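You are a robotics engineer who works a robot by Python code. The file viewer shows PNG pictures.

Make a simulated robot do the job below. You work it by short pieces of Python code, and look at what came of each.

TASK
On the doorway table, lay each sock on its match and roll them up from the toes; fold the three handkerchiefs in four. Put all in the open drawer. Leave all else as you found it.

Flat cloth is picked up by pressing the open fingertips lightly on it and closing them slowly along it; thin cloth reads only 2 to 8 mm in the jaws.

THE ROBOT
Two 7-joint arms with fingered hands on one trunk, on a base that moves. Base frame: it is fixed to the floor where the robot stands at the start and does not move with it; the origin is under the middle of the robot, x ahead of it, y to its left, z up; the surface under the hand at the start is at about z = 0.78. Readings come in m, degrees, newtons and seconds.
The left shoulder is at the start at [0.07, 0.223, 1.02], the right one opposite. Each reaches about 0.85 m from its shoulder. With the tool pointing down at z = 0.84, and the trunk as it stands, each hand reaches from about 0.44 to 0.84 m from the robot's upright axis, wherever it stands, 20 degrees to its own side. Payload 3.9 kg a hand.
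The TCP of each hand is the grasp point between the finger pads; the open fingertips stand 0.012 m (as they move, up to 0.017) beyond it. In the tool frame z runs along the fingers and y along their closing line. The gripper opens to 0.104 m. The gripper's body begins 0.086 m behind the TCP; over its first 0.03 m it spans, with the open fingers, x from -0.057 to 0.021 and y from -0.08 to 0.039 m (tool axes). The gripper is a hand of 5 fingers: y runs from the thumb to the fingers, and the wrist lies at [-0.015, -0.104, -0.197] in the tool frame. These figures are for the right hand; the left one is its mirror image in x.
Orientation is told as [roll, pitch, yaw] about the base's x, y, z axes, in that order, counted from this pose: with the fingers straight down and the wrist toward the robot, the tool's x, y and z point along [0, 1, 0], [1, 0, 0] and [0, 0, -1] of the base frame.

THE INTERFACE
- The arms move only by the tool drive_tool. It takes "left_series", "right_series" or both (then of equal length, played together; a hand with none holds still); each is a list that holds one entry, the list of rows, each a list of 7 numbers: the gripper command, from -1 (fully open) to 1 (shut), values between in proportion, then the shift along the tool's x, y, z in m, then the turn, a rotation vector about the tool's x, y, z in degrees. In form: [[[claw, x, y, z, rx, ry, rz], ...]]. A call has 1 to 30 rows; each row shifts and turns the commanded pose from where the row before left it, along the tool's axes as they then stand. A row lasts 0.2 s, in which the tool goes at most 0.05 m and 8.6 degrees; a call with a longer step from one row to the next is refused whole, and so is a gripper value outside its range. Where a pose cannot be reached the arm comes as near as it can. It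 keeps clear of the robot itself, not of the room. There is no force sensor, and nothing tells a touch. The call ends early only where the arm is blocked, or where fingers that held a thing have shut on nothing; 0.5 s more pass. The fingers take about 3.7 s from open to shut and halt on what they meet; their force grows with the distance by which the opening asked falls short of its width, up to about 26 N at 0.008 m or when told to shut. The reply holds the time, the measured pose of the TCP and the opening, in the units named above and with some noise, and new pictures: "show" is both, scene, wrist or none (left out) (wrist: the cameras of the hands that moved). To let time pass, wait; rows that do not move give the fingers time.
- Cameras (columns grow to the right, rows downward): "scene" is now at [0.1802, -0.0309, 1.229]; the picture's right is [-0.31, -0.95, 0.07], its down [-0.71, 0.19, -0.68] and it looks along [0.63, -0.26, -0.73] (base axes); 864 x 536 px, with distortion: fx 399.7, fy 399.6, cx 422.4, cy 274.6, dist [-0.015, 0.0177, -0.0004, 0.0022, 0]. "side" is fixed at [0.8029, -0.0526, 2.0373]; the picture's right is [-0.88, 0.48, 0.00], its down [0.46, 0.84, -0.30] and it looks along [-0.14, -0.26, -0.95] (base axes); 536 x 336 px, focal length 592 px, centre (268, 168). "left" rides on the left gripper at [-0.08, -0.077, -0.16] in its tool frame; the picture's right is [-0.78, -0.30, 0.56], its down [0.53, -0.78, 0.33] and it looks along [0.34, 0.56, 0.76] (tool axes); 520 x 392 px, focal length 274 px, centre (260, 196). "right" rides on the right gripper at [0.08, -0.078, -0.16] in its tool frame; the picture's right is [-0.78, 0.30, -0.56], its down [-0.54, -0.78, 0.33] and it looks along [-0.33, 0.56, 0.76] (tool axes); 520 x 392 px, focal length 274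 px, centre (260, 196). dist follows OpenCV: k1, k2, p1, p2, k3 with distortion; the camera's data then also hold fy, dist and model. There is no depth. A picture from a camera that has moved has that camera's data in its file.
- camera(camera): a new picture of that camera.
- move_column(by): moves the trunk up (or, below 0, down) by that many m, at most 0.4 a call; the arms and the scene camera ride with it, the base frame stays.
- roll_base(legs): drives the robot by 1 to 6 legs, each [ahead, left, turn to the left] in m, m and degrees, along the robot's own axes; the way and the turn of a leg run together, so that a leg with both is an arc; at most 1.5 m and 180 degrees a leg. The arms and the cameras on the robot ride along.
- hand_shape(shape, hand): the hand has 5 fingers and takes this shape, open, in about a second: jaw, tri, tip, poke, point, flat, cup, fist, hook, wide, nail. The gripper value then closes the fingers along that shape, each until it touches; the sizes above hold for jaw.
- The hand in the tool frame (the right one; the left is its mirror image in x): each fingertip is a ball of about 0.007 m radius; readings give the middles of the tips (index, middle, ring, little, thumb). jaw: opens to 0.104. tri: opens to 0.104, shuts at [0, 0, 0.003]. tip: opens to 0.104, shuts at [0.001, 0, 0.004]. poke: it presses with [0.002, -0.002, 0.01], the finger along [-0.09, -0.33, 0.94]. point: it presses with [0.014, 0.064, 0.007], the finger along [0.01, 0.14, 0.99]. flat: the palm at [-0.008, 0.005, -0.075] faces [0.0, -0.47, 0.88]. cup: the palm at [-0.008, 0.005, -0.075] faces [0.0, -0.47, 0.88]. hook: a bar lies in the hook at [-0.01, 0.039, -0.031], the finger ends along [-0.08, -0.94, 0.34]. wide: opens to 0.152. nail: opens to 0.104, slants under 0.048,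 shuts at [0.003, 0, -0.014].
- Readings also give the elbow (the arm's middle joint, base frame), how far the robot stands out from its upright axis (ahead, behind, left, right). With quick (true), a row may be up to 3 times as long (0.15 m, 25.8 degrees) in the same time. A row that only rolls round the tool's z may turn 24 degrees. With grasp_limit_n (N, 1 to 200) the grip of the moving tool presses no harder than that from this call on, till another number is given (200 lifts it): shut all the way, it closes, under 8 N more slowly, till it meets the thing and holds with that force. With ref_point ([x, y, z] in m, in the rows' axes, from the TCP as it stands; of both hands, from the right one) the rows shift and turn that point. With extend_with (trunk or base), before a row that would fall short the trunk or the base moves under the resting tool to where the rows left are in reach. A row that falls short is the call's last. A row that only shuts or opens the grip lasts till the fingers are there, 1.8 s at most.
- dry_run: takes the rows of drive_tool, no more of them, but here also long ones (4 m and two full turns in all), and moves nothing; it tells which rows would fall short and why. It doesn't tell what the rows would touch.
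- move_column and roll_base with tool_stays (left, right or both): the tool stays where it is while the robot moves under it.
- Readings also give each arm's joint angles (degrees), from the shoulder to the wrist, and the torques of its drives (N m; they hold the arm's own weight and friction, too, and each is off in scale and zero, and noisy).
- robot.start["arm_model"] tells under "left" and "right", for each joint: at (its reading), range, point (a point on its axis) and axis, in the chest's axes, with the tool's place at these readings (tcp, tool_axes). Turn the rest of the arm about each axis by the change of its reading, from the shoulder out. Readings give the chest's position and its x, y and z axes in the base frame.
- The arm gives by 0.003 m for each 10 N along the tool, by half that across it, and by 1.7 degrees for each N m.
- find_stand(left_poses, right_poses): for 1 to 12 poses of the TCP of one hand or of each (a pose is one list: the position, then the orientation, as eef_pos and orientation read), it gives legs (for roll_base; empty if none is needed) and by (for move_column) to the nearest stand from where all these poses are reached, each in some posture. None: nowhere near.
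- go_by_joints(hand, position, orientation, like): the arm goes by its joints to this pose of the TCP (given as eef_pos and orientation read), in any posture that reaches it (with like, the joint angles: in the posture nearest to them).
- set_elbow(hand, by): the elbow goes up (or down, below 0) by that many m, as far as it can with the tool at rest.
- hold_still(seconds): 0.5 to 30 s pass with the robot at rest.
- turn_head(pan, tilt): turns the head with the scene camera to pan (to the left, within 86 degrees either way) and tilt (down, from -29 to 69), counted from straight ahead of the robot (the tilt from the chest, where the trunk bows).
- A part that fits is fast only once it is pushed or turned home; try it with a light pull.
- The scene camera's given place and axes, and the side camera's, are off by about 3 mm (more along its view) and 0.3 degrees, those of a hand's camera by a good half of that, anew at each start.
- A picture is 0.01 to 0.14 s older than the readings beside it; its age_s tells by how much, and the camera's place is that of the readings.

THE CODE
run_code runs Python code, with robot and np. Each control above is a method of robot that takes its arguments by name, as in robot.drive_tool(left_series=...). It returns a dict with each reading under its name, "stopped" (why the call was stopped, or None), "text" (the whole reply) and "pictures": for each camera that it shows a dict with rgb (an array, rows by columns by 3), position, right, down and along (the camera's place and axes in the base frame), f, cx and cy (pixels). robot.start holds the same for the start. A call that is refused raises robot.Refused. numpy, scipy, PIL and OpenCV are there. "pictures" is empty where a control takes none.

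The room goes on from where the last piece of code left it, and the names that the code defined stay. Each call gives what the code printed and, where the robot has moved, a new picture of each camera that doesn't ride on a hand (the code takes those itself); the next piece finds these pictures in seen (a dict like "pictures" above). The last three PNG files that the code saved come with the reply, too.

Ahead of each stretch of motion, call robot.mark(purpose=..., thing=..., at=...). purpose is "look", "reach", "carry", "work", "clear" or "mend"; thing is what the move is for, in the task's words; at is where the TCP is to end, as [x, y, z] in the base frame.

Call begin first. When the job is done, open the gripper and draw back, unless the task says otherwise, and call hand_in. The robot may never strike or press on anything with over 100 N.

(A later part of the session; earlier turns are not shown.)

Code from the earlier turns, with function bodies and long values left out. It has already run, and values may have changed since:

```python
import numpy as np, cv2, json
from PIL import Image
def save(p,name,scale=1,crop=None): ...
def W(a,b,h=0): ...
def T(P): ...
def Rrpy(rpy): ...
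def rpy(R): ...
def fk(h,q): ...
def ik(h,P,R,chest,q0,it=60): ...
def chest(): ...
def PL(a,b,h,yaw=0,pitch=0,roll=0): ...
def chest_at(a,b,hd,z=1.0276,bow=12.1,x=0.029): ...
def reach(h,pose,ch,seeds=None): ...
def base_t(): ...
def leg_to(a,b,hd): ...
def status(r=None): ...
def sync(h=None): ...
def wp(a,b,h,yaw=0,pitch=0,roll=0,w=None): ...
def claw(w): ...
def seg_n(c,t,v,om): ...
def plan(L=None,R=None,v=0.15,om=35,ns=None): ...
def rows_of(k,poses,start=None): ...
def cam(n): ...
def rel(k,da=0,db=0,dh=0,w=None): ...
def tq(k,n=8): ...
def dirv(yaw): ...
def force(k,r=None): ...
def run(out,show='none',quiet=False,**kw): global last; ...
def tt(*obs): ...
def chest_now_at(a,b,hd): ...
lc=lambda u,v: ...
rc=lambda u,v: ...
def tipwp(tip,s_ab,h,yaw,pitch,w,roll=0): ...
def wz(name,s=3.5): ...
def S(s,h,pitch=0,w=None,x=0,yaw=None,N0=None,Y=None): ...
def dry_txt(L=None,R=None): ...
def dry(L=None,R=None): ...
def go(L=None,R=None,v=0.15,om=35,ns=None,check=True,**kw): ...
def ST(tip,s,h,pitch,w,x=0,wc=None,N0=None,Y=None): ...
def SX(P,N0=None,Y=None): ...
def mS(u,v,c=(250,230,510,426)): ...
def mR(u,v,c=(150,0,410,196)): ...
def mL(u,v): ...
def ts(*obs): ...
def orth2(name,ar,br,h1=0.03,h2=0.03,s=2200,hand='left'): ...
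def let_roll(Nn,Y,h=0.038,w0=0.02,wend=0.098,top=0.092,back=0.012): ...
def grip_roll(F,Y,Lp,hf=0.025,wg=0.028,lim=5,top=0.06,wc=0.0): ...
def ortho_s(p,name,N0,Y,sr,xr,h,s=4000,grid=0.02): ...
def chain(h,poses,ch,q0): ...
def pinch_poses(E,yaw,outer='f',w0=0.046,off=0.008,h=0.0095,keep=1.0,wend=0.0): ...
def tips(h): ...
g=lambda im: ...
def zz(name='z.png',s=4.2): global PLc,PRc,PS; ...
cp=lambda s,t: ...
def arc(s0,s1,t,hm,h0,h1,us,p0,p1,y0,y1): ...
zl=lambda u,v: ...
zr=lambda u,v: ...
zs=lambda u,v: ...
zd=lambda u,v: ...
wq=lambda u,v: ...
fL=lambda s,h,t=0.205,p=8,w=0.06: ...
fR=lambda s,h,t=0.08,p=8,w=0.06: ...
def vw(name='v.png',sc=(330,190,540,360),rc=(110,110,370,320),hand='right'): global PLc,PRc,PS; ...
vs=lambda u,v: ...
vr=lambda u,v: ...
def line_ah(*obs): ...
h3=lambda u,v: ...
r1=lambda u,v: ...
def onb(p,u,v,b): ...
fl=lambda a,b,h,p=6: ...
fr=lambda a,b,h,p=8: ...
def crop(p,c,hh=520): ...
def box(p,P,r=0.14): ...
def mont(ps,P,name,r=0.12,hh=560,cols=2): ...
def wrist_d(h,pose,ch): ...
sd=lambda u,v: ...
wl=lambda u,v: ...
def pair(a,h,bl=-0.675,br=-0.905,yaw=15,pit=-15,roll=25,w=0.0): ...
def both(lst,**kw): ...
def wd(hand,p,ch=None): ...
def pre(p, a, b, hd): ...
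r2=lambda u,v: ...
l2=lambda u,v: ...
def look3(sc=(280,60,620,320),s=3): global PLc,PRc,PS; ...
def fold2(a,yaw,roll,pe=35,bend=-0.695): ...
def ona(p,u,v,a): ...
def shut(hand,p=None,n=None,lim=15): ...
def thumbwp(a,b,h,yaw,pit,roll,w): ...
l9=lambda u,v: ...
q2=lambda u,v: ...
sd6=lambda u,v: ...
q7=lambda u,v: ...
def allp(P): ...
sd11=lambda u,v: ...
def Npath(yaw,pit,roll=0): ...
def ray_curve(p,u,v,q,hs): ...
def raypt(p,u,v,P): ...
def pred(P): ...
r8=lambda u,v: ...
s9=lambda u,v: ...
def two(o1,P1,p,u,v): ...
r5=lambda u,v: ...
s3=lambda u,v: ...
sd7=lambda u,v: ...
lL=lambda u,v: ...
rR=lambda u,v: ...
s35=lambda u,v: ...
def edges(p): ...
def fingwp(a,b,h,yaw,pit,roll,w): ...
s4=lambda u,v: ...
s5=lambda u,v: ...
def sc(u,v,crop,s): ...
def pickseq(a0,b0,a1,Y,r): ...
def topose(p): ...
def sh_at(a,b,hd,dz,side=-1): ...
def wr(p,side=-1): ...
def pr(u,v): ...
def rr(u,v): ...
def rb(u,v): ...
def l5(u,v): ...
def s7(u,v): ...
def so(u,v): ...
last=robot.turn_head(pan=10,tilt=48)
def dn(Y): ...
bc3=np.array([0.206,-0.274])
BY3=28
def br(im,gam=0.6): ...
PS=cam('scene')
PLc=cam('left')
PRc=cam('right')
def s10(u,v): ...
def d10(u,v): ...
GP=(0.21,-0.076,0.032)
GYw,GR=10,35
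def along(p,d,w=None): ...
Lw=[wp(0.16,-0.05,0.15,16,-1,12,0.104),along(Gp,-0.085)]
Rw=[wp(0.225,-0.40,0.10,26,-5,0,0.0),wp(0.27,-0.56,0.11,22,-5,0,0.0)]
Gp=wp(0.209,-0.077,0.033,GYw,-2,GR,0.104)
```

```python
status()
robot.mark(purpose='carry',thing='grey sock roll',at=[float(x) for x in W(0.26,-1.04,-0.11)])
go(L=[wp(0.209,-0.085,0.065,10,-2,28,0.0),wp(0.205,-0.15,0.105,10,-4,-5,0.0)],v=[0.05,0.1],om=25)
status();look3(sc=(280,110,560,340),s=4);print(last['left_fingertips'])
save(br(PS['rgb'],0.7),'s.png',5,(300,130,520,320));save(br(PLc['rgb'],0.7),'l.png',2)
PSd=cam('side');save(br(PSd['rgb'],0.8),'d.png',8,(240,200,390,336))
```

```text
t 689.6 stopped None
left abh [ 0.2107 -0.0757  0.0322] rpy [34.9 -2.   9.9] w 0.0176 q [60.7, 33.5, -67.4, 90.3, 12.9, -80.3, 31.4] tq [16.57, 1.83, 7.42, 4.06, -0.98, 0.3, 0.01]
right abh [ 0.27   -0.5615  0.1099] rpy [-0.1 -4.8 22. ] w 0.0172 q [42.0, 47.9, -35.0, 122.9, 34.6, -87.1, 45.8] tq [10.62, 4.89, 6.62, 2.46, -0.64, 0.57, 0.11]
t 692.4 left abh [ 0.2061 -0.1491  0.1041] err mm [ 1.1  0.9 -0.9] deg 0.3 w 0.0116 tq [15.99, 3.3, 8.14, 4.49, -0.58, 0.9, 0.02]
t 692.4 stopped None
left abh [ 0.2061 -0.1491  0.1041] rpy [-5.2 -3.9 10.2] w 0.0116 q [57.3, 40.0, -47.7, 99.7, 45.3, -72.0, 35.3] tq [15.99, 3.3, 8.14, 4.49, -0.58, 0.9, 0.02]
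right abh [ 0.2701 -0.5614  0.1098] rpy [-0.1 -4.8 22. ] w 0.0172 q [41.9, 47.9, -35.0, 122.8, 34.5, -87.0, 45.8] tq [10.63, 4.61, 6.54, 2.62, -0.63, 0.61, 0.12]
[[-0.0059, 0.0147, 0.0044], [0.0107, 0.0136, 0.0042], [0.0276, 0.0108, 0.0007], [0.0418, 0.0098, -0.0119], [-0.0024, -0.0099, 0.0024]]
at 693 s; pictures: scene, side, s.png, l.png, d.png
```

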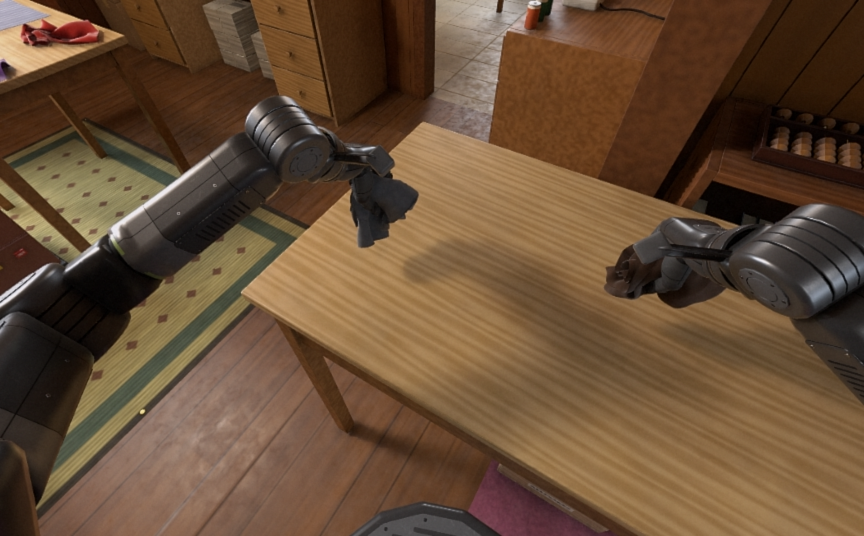

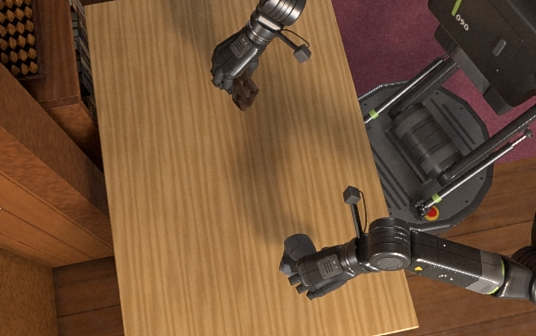

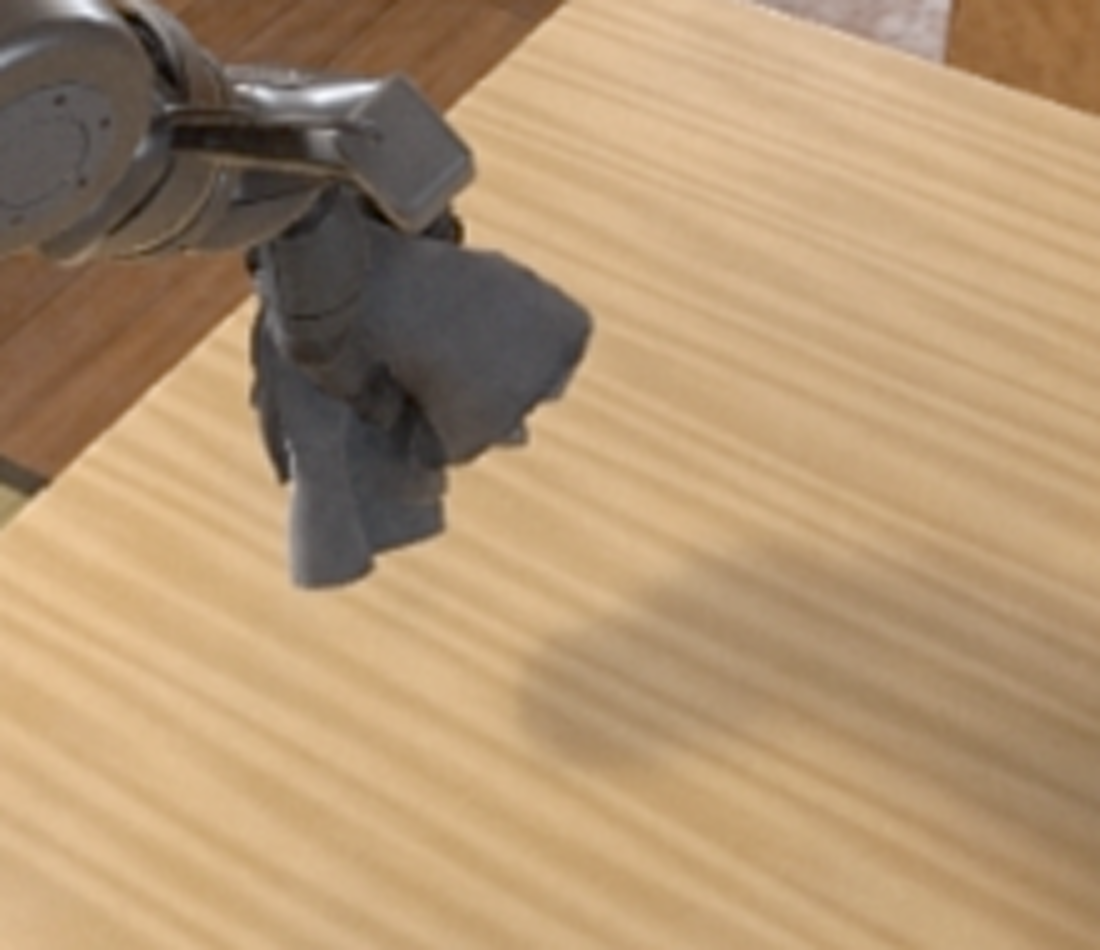

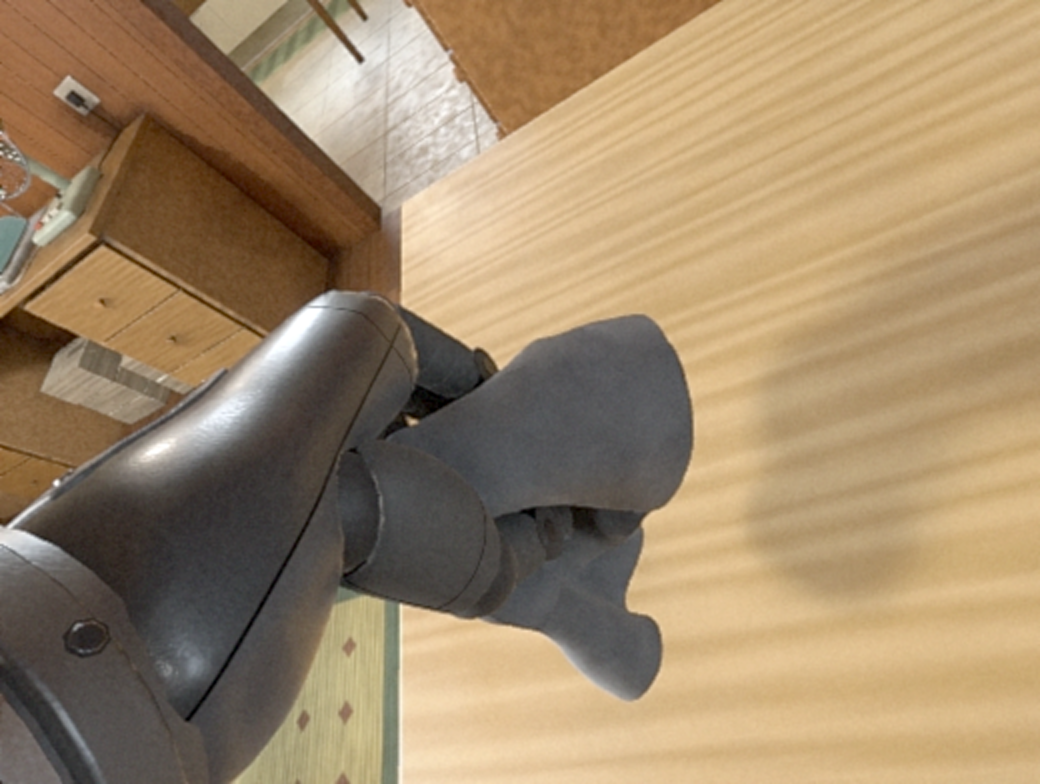

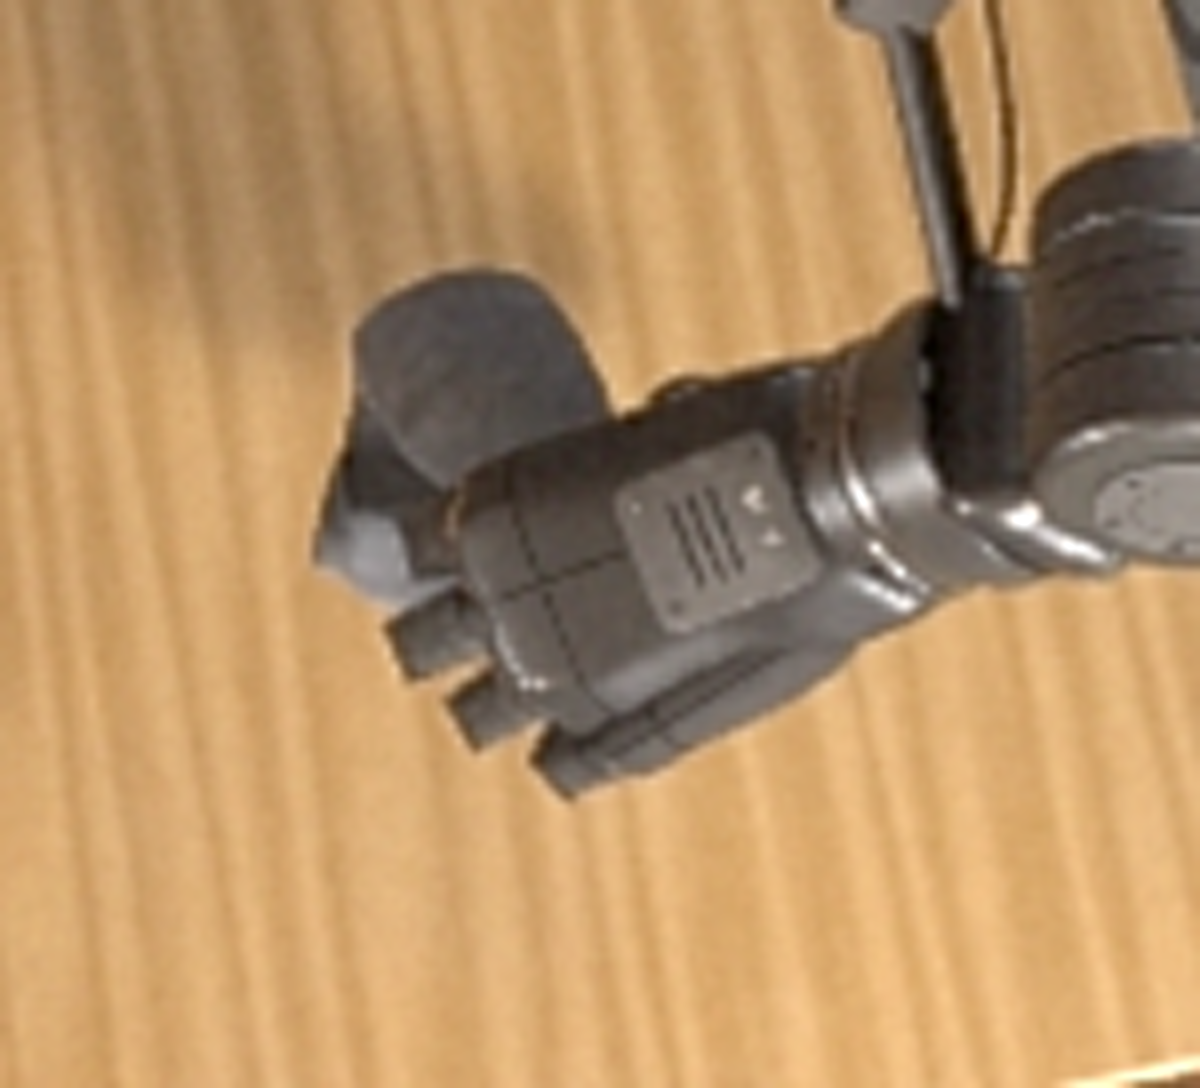

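```python
def s5(u,v): return (PS,300+u/5,130+v/5)
def tool(h,p): return np.round(Rrpy(last[h+'_orientation']).T@(W(*p)-np.array(last[h+'_eef_pos'])),3)
for n,o in {'flap low':(s5(310,588),l2(636,700)),'flap 2':(s5(440,530),l2(642,530)),'right end far':(s5(592,320),l2(645,316)),'right end near':(s5(455,464),l2(655,512))}.items():
    print(n);p=tt(*o);print('  tool',tool('left',p))
save(br(PS['rgb'],0.6),'s.png',7,(590,200,760,325))
save(br(PRc['rgb'],0.7),'r.png',4,(160,150,380,350))
def s7b(u,v): return (PS,u,v)
p=tt((PS,605,290),r2(362,450));print('brown left end tool',tool('right',p))
```

```text
flap low
[ 0.1411 -0.1598  0.0701] [0.5 0.5]
  tool [ 0.004 -0.068  0.029]
flap 2
[ 0.2011 -0.1685  0.0473] [1.2 1.2]
  tool [-0.013 -0.012  0.058]
right end far
[ 0.2354 -0.2098  0.1337] [0.1 0.1]
  tool [-0.067  0.02  -0.022]
right end near
[ 0.1874 -0.1889  0.1015] [1.2 1.2]
  tool [-0.036 -0.026  0.004]
[ 0.2665 -0.5179  0.0581] [1.4 1.4]
brown left end tool [0.042 0.009 0.053]
at 693 s; pictures: s.png, r.png
```

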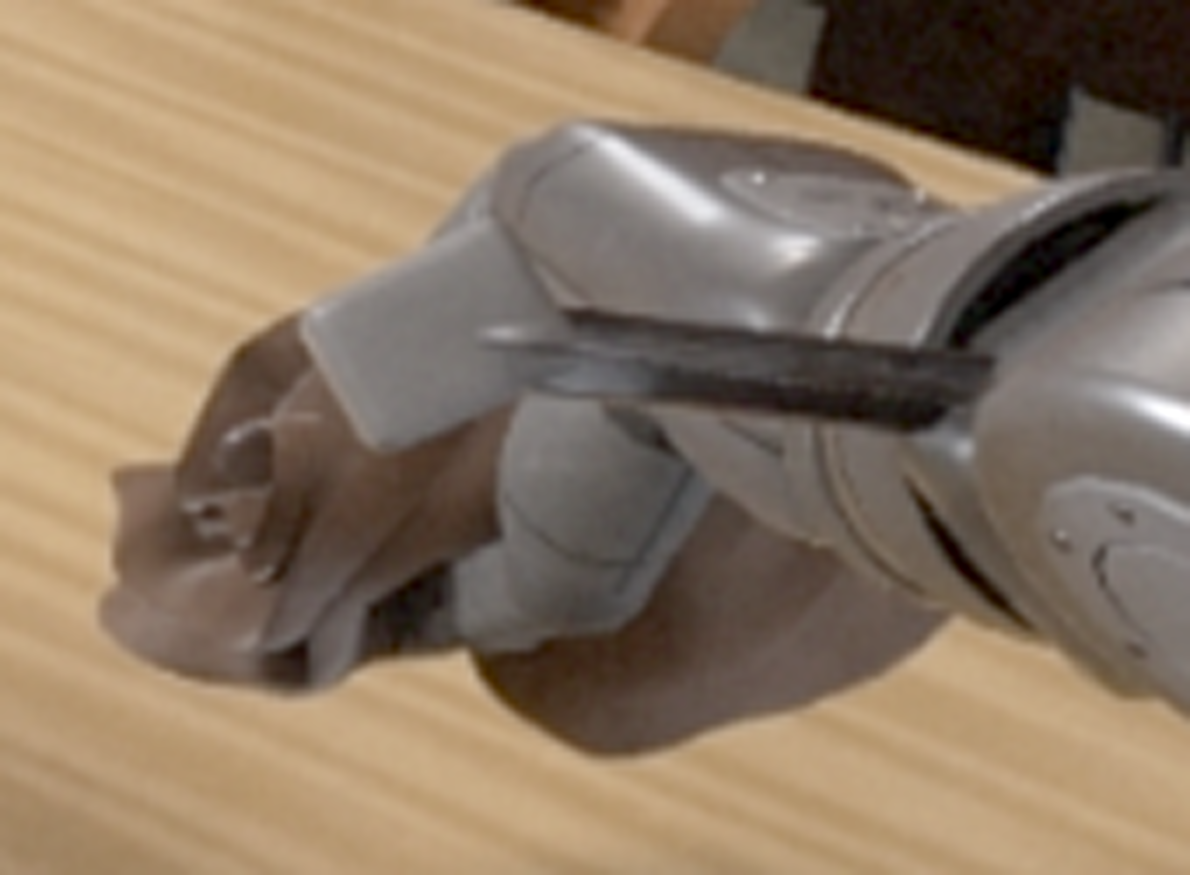

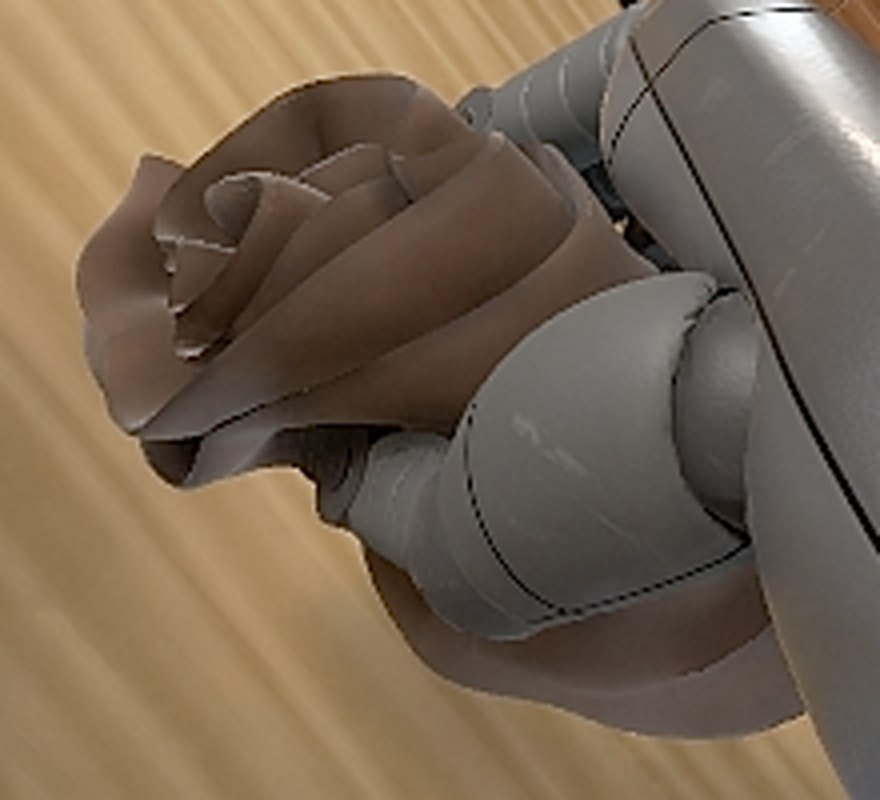

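```python
Lw=[wp(0.27,-0.185,0.115,8,-35,-5,0.0),wp(0.335,-0.2,0.085,6,-58,-5,0.0),wp(0.30,-0.204,0.062,6,-56,-5,0.0),wp(0.25,-0.209,0.045,6,-42,-5,0.0),wp(0.20,-0.214,0.03,6,-18,-5,0.0),wp(0.18,-0.216,0.024,6,-8,-5,0.0)]
t=dry_txt(Lw,None);print(t[:300])
for p in Lw:
    print(np.round(T(p[0]+p[1]@np.array([0.015,-0.104,-0.197])),3),np.round(T(p[0]+p[1]@np.array([0.004,-0.068,0.029])),3),np.round(T(p[0]+p[1]@np.array([-0.013,-0.012,0.058])),3))
if 'every row is in reach' in t:
    robot.mark(purpose='mend',thing='grey sock roll',at=[float(x) for x in Lw[-1][0]])
    go(L=Lw[:3],v=[0.12,0.1,0.06],om=32)
    status();look3();print(T(last['left_elbow']))
    save(br(PS['rgb'],0.7),'s.png',5,(330,120,550,310));save(br(PLc['rgb'],0.7),'l.png',2)
```

```text
every row is in reach
left fingertips at the last pose, as now bent (base frame): [[0.629, -0.22, 0.802], [0.632, -0.202, 0.8], [0.632, -0.184, 0.801], [0.632, -0.169, 0.812], [0.605, -0.21, 0.8]]
[ 0.07  -0.181  0.215] [ 0.231 -0.189  0.052] [ 0.295 -0.2    0.062]
[ 0.112 -0.191  0.1  ] [ 0.324 -0.2    0.012] [ 0.378 -0.214  0.045]
[ 0.078 -0.195  0.085] [ 0.286 -0.204 -0.011] [ 0.342 -0.218  0.02 ]
[ 0.04  -0.199  0.12 ] [ 0.219 -0.211 -0.022] [ 0.281 -0.224 -0.005]
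[ 0.038 -0.199  0.183] [ 0.145 -0.218 -0.019] [ 0.208 -0.231 -0.028]
[ 0.047 -0.198  0.203] [ 0.117 -0.221 -0.014] [ 0.178 -0.234 -0.034]
t 696.0 left abh [ 0.3013 -0.2032  0.0608] err mm [ 1.3  0.8 -1.2] deg 0.2 w 0.0092 tq [13.12, 1.08, 4.46, 8.4, -0.15, 0.98, -0.02]
t 696.0 stopped None
left abh [ 0.3013 -0.2032  0.0608] rpy [ -5.2 -56.1   6. ] w 0.0092 q [25.3, 14.9, -26.3, 85.9, -22.2, -7.3, 46.8] tq [13.12, 1.08, 4.46, 8.4, -0.15, 0.98, -0.02]
right abh [ 0.2703 -0.5617  0.1098] rpy [-0.1 -4.8 22. ] w 0.0172 q [41.9, 47.8, -35.0, 122.7, 34.5, -87.0, 45.8] tq [10.6, 4.65, 6.34, 2.67, -0.67, 0.59, 0.08]
[-0.22426438 -0.18395143  0.058     ]
at 696 s; pictures: scene, side, r.png, s.png, l.png
```

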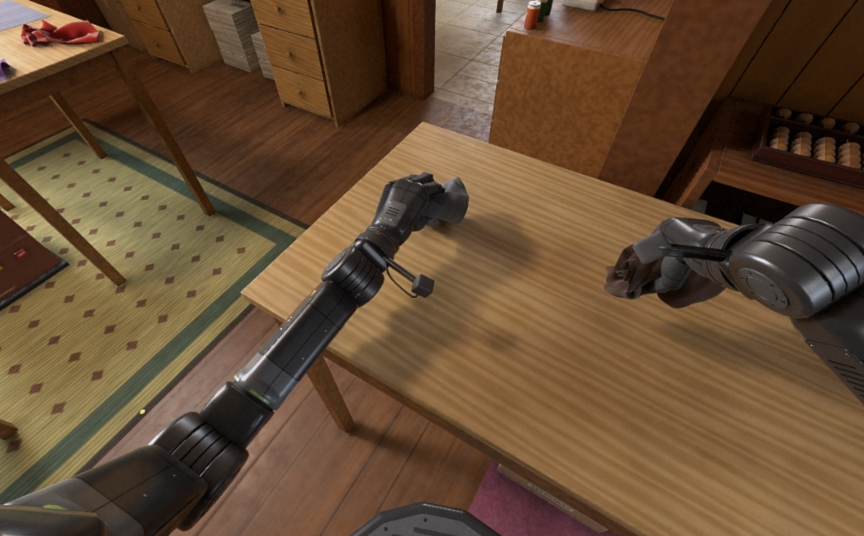

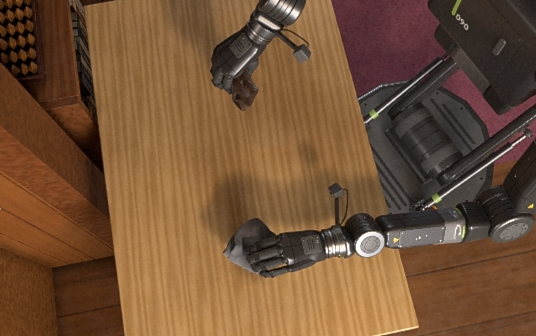

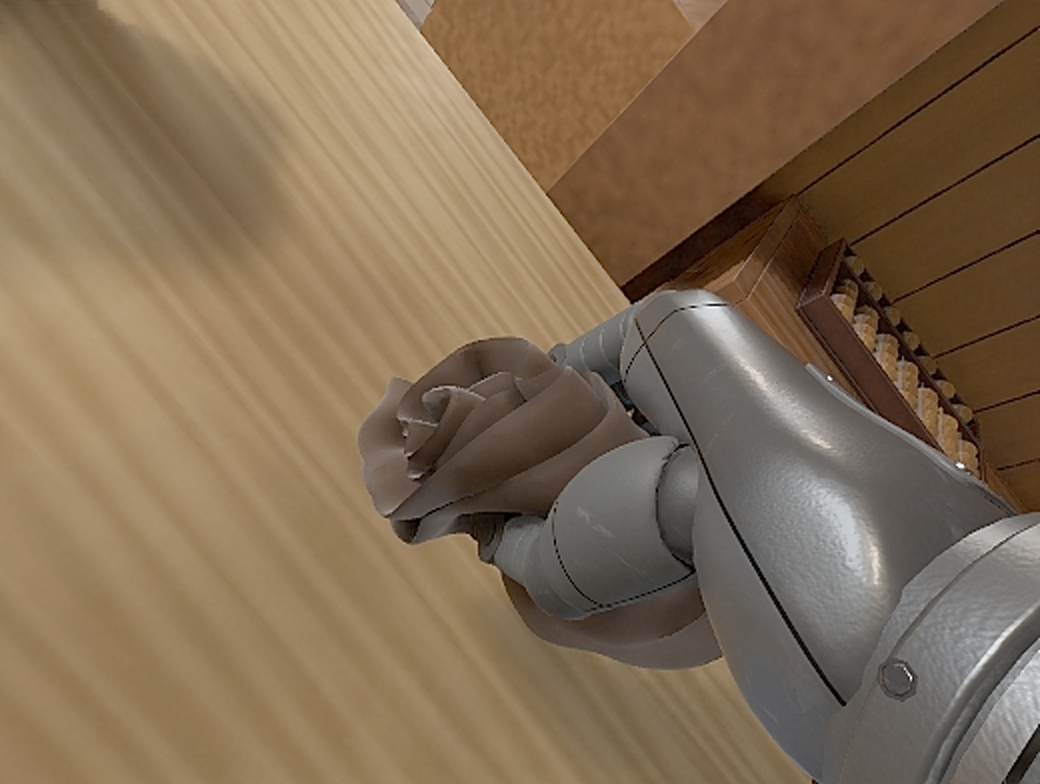

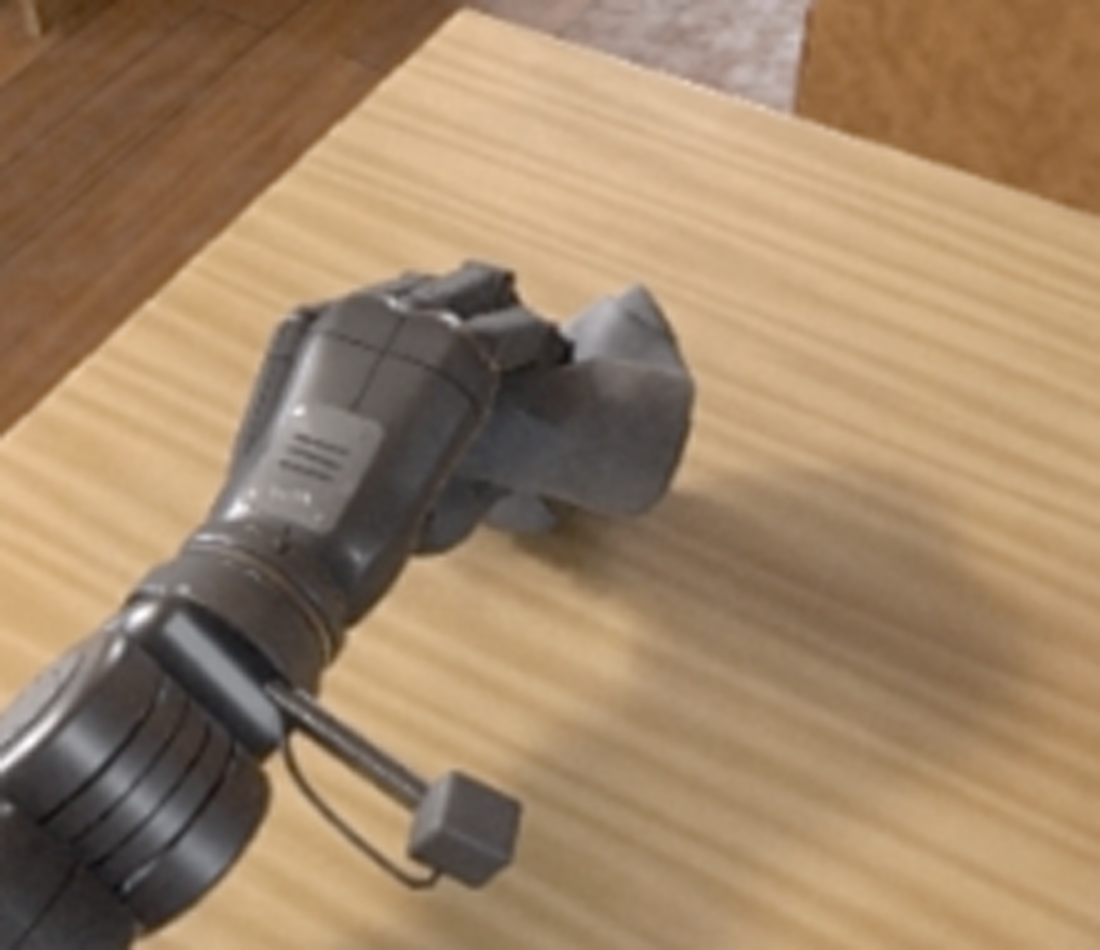

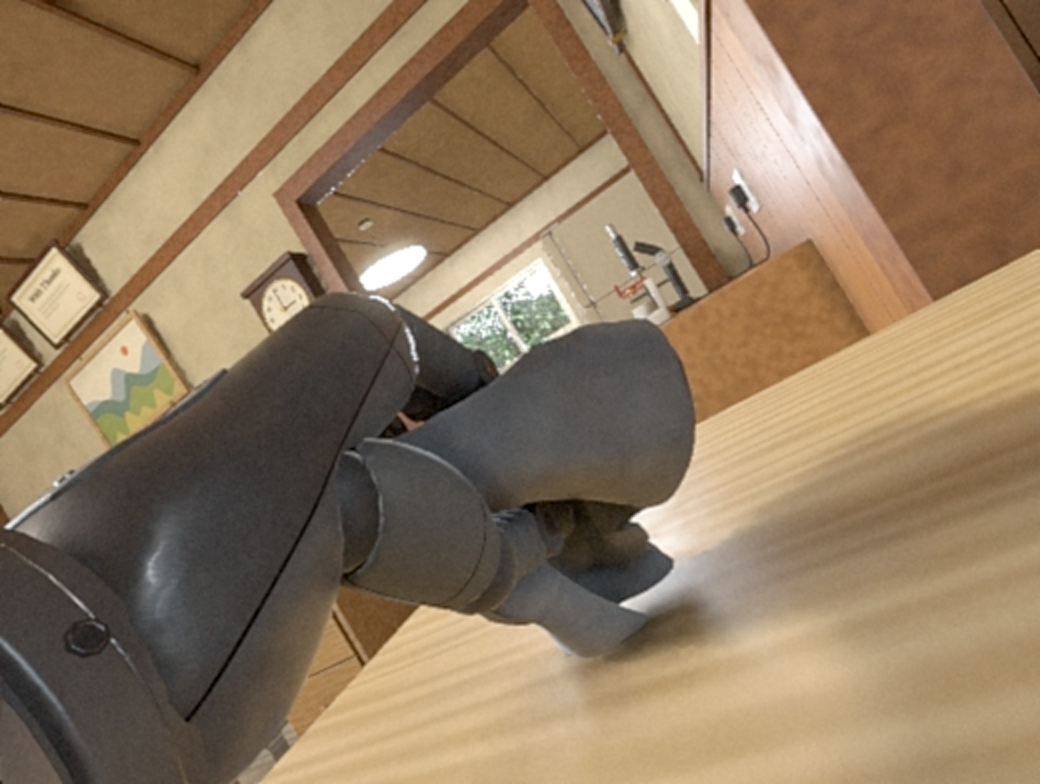

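```python
go(L=Lw[3:],v=0.07,om=30)
status();look3();print(T(last['left_elbow']))
save(br(PS['rgb'],0.7),'s.png',5,(310,150,530,340));save(br(PLc['rgb'],0.7),'l.png',2)
PSd=cam('side');save(br(PSd['rgb'],0.8),'d.png',8,(240,180,390,316))
```

```text
t 698.4 left abh [ 0.1808 -0.2149  0.0266] err mm [0.8 1.1 2.6] deg 0.1 w 0.0088 tq [11.36, 2.94, 5.14, 3.99, 0.03, 0.03, -0.12]
t 698.4 stopped None
left abh [ 0.1808 -0.2149  0.0266] rpy [-5.  -7.9  6. ] w 0.0088 q [44.1, 37.9, -50.5, 107.4, 30.7, -64.0, 40.7] tq [11.36, 2.94, 5.14, 3.99, 0.03, 0.03, -0.12]
right abh [ 0.2699 -0.5616  0.1099] rpy [-0.1 -4.8 22. ] w 0.0172 q [41.9, 47.8, -35.0, 122.7, 34.5, -87.0, 45.8] tq [10.7, 4.9, 6.45, 2.39, -0.65, 0.62, 0.14]
[-0.21813642 -0.06038992  0.151     ]
at 699 s; pictures: scene, side, s.png, l.png, d.png
```

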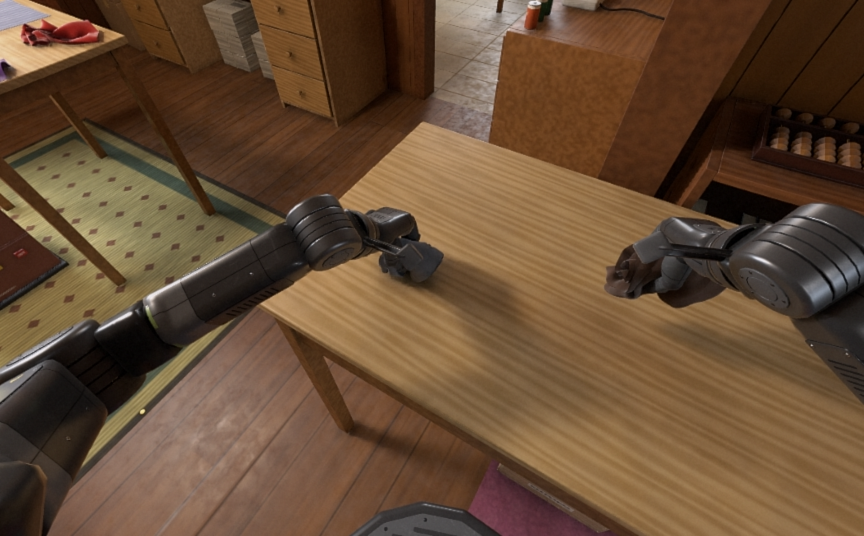

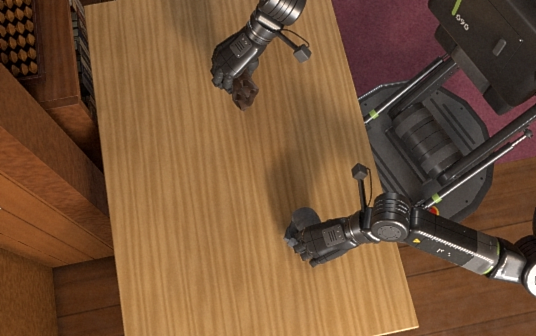

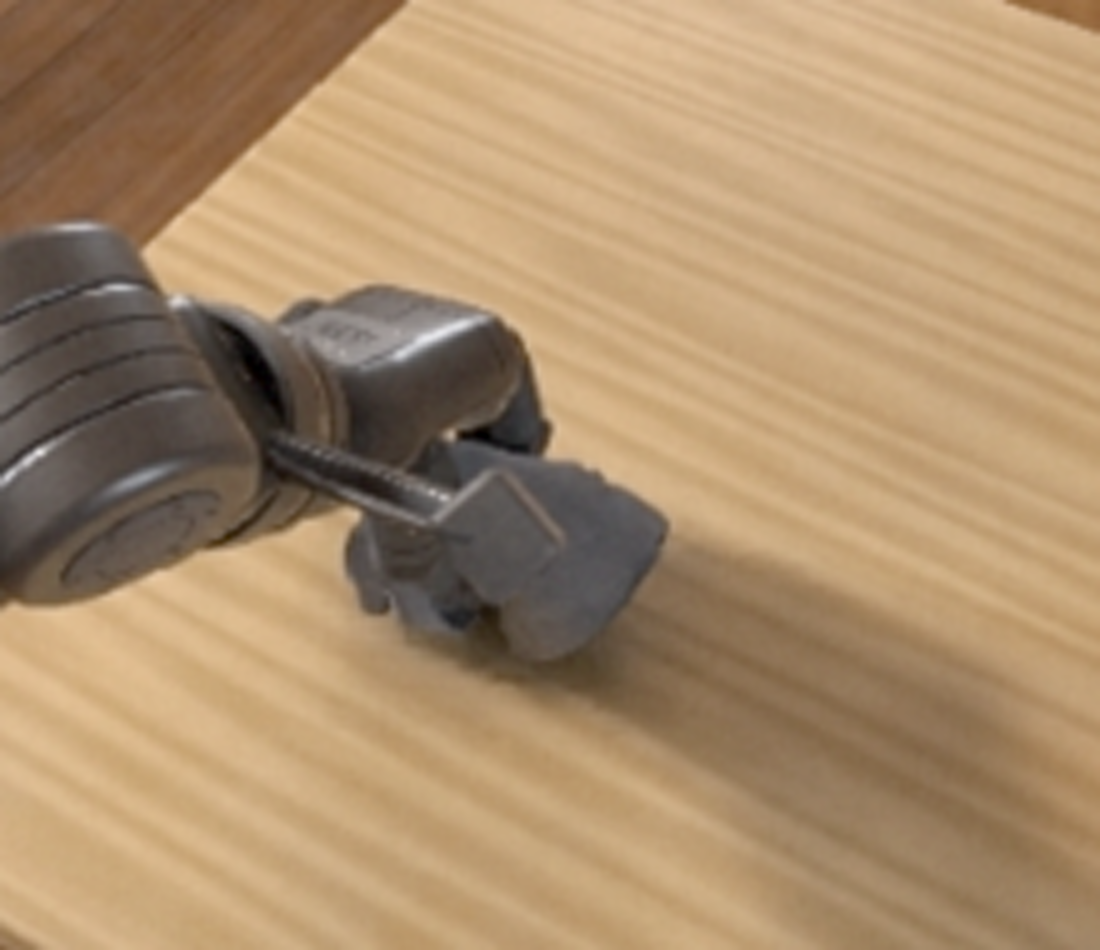

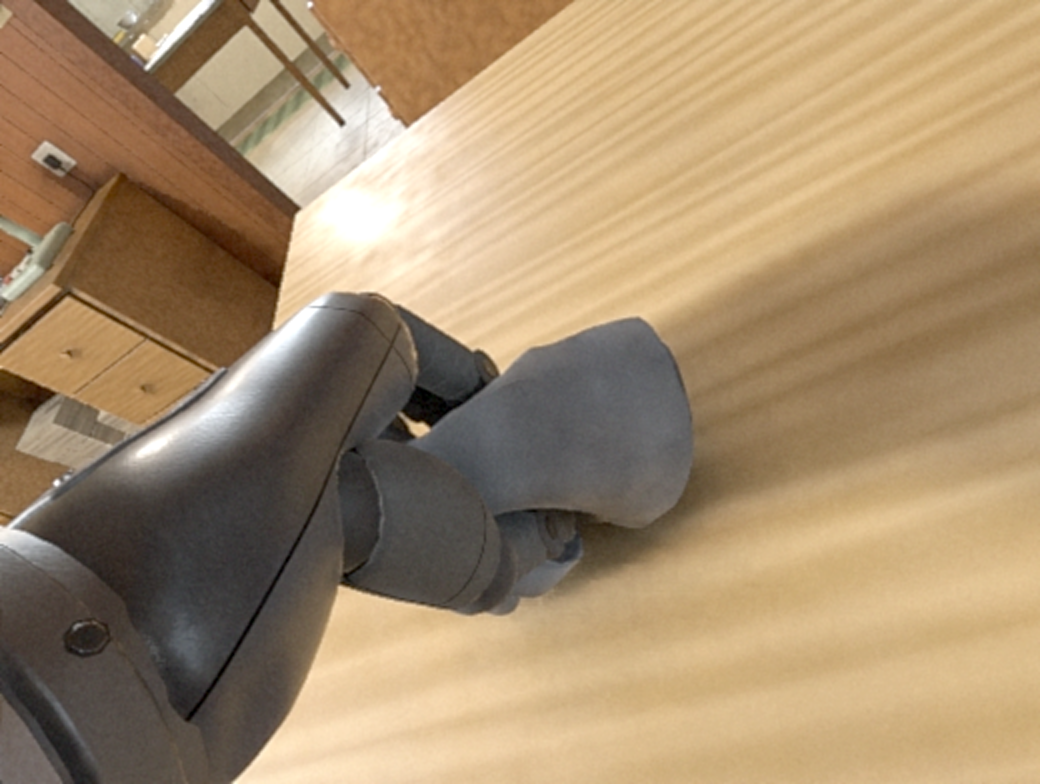

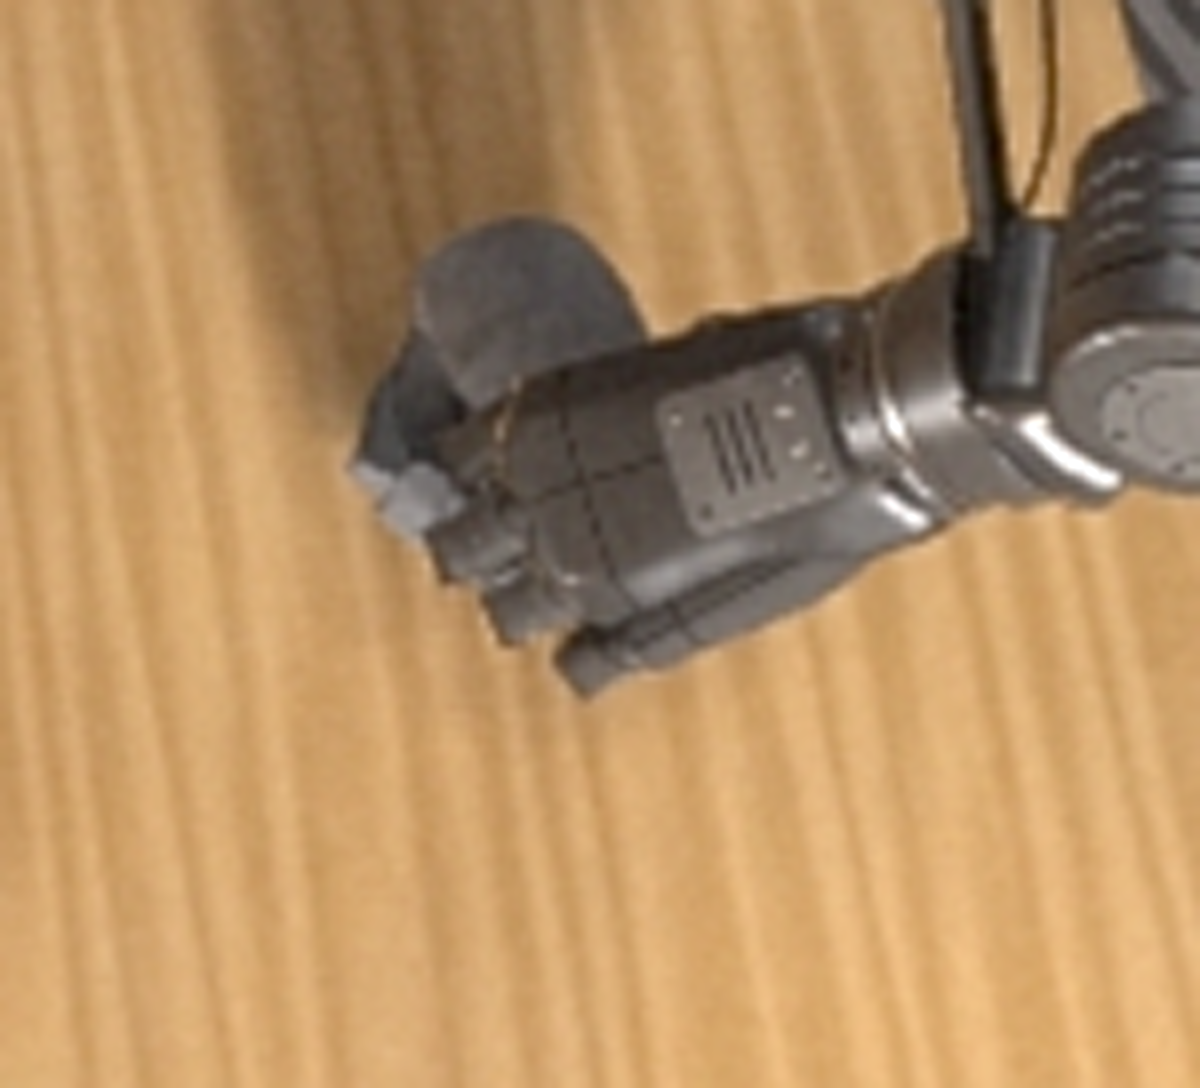

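```python
go(L=[wp(0.182,-0.216,0.03,6,-7,-5,0.035),wp(0.19,-0.218,0.035,6,-4,-3,0.104)],ns=[7,12])
status();look3();print(tips('left'))
save(br(PS['rgb'],0.7),'s.png',7,(350,190,490,320));save(br(PLc['rgb'],0.7),'l.png',2)
PSd=cam('side');save(br(PSd['rgb'],0.8),'d.png',8,(240,180,390,316))
```

```text
t 703.4 left abh [ 0.1911 -0.2168  0.0342] err mm [ 1.1  1.2 -0.8] deg 0.3 w 0.0984 tq [14.58, 2.55, 7.41, 5.07, -0.54, 0.77, 0.01]
t 703.4 stopped None
left abh [ 0.1911 -0.2168  0.0342] rpy [-2.8 -4.2  5.8] w 0.0984 q [49.4, 35.3, -52.8, 104.2, 33.4, -69.4, 39.6] tq [14.58, 2.55, 7.41, 5.07, -0.54, 0.77, 0.01]
right abh [ 0.2699 -0.5615  0.1099] rpy [-0.1 -4.8 22. ] w 0.0172 q [42.0, 47.9, -35.0, 122.8, 34.6, -87.1, 45.8] tq [10.38, 5.42, 6.28, 2.49, -0.66, 0.62, 0.1]
[[ 0.2476341  -0.21664218  0.03448764]
 [ 0.24886772 -0.19926865  0.03346362]
 [ 0.24829646 -0.18234965  0.03703588]
 [ 0.23909671 -0.16854095  0.05391736]
 [ 0.1317789  -0.22284171  0.0287173 ]]
at 703 s; pictures: scene, side, s.png, l.png, d.png
```

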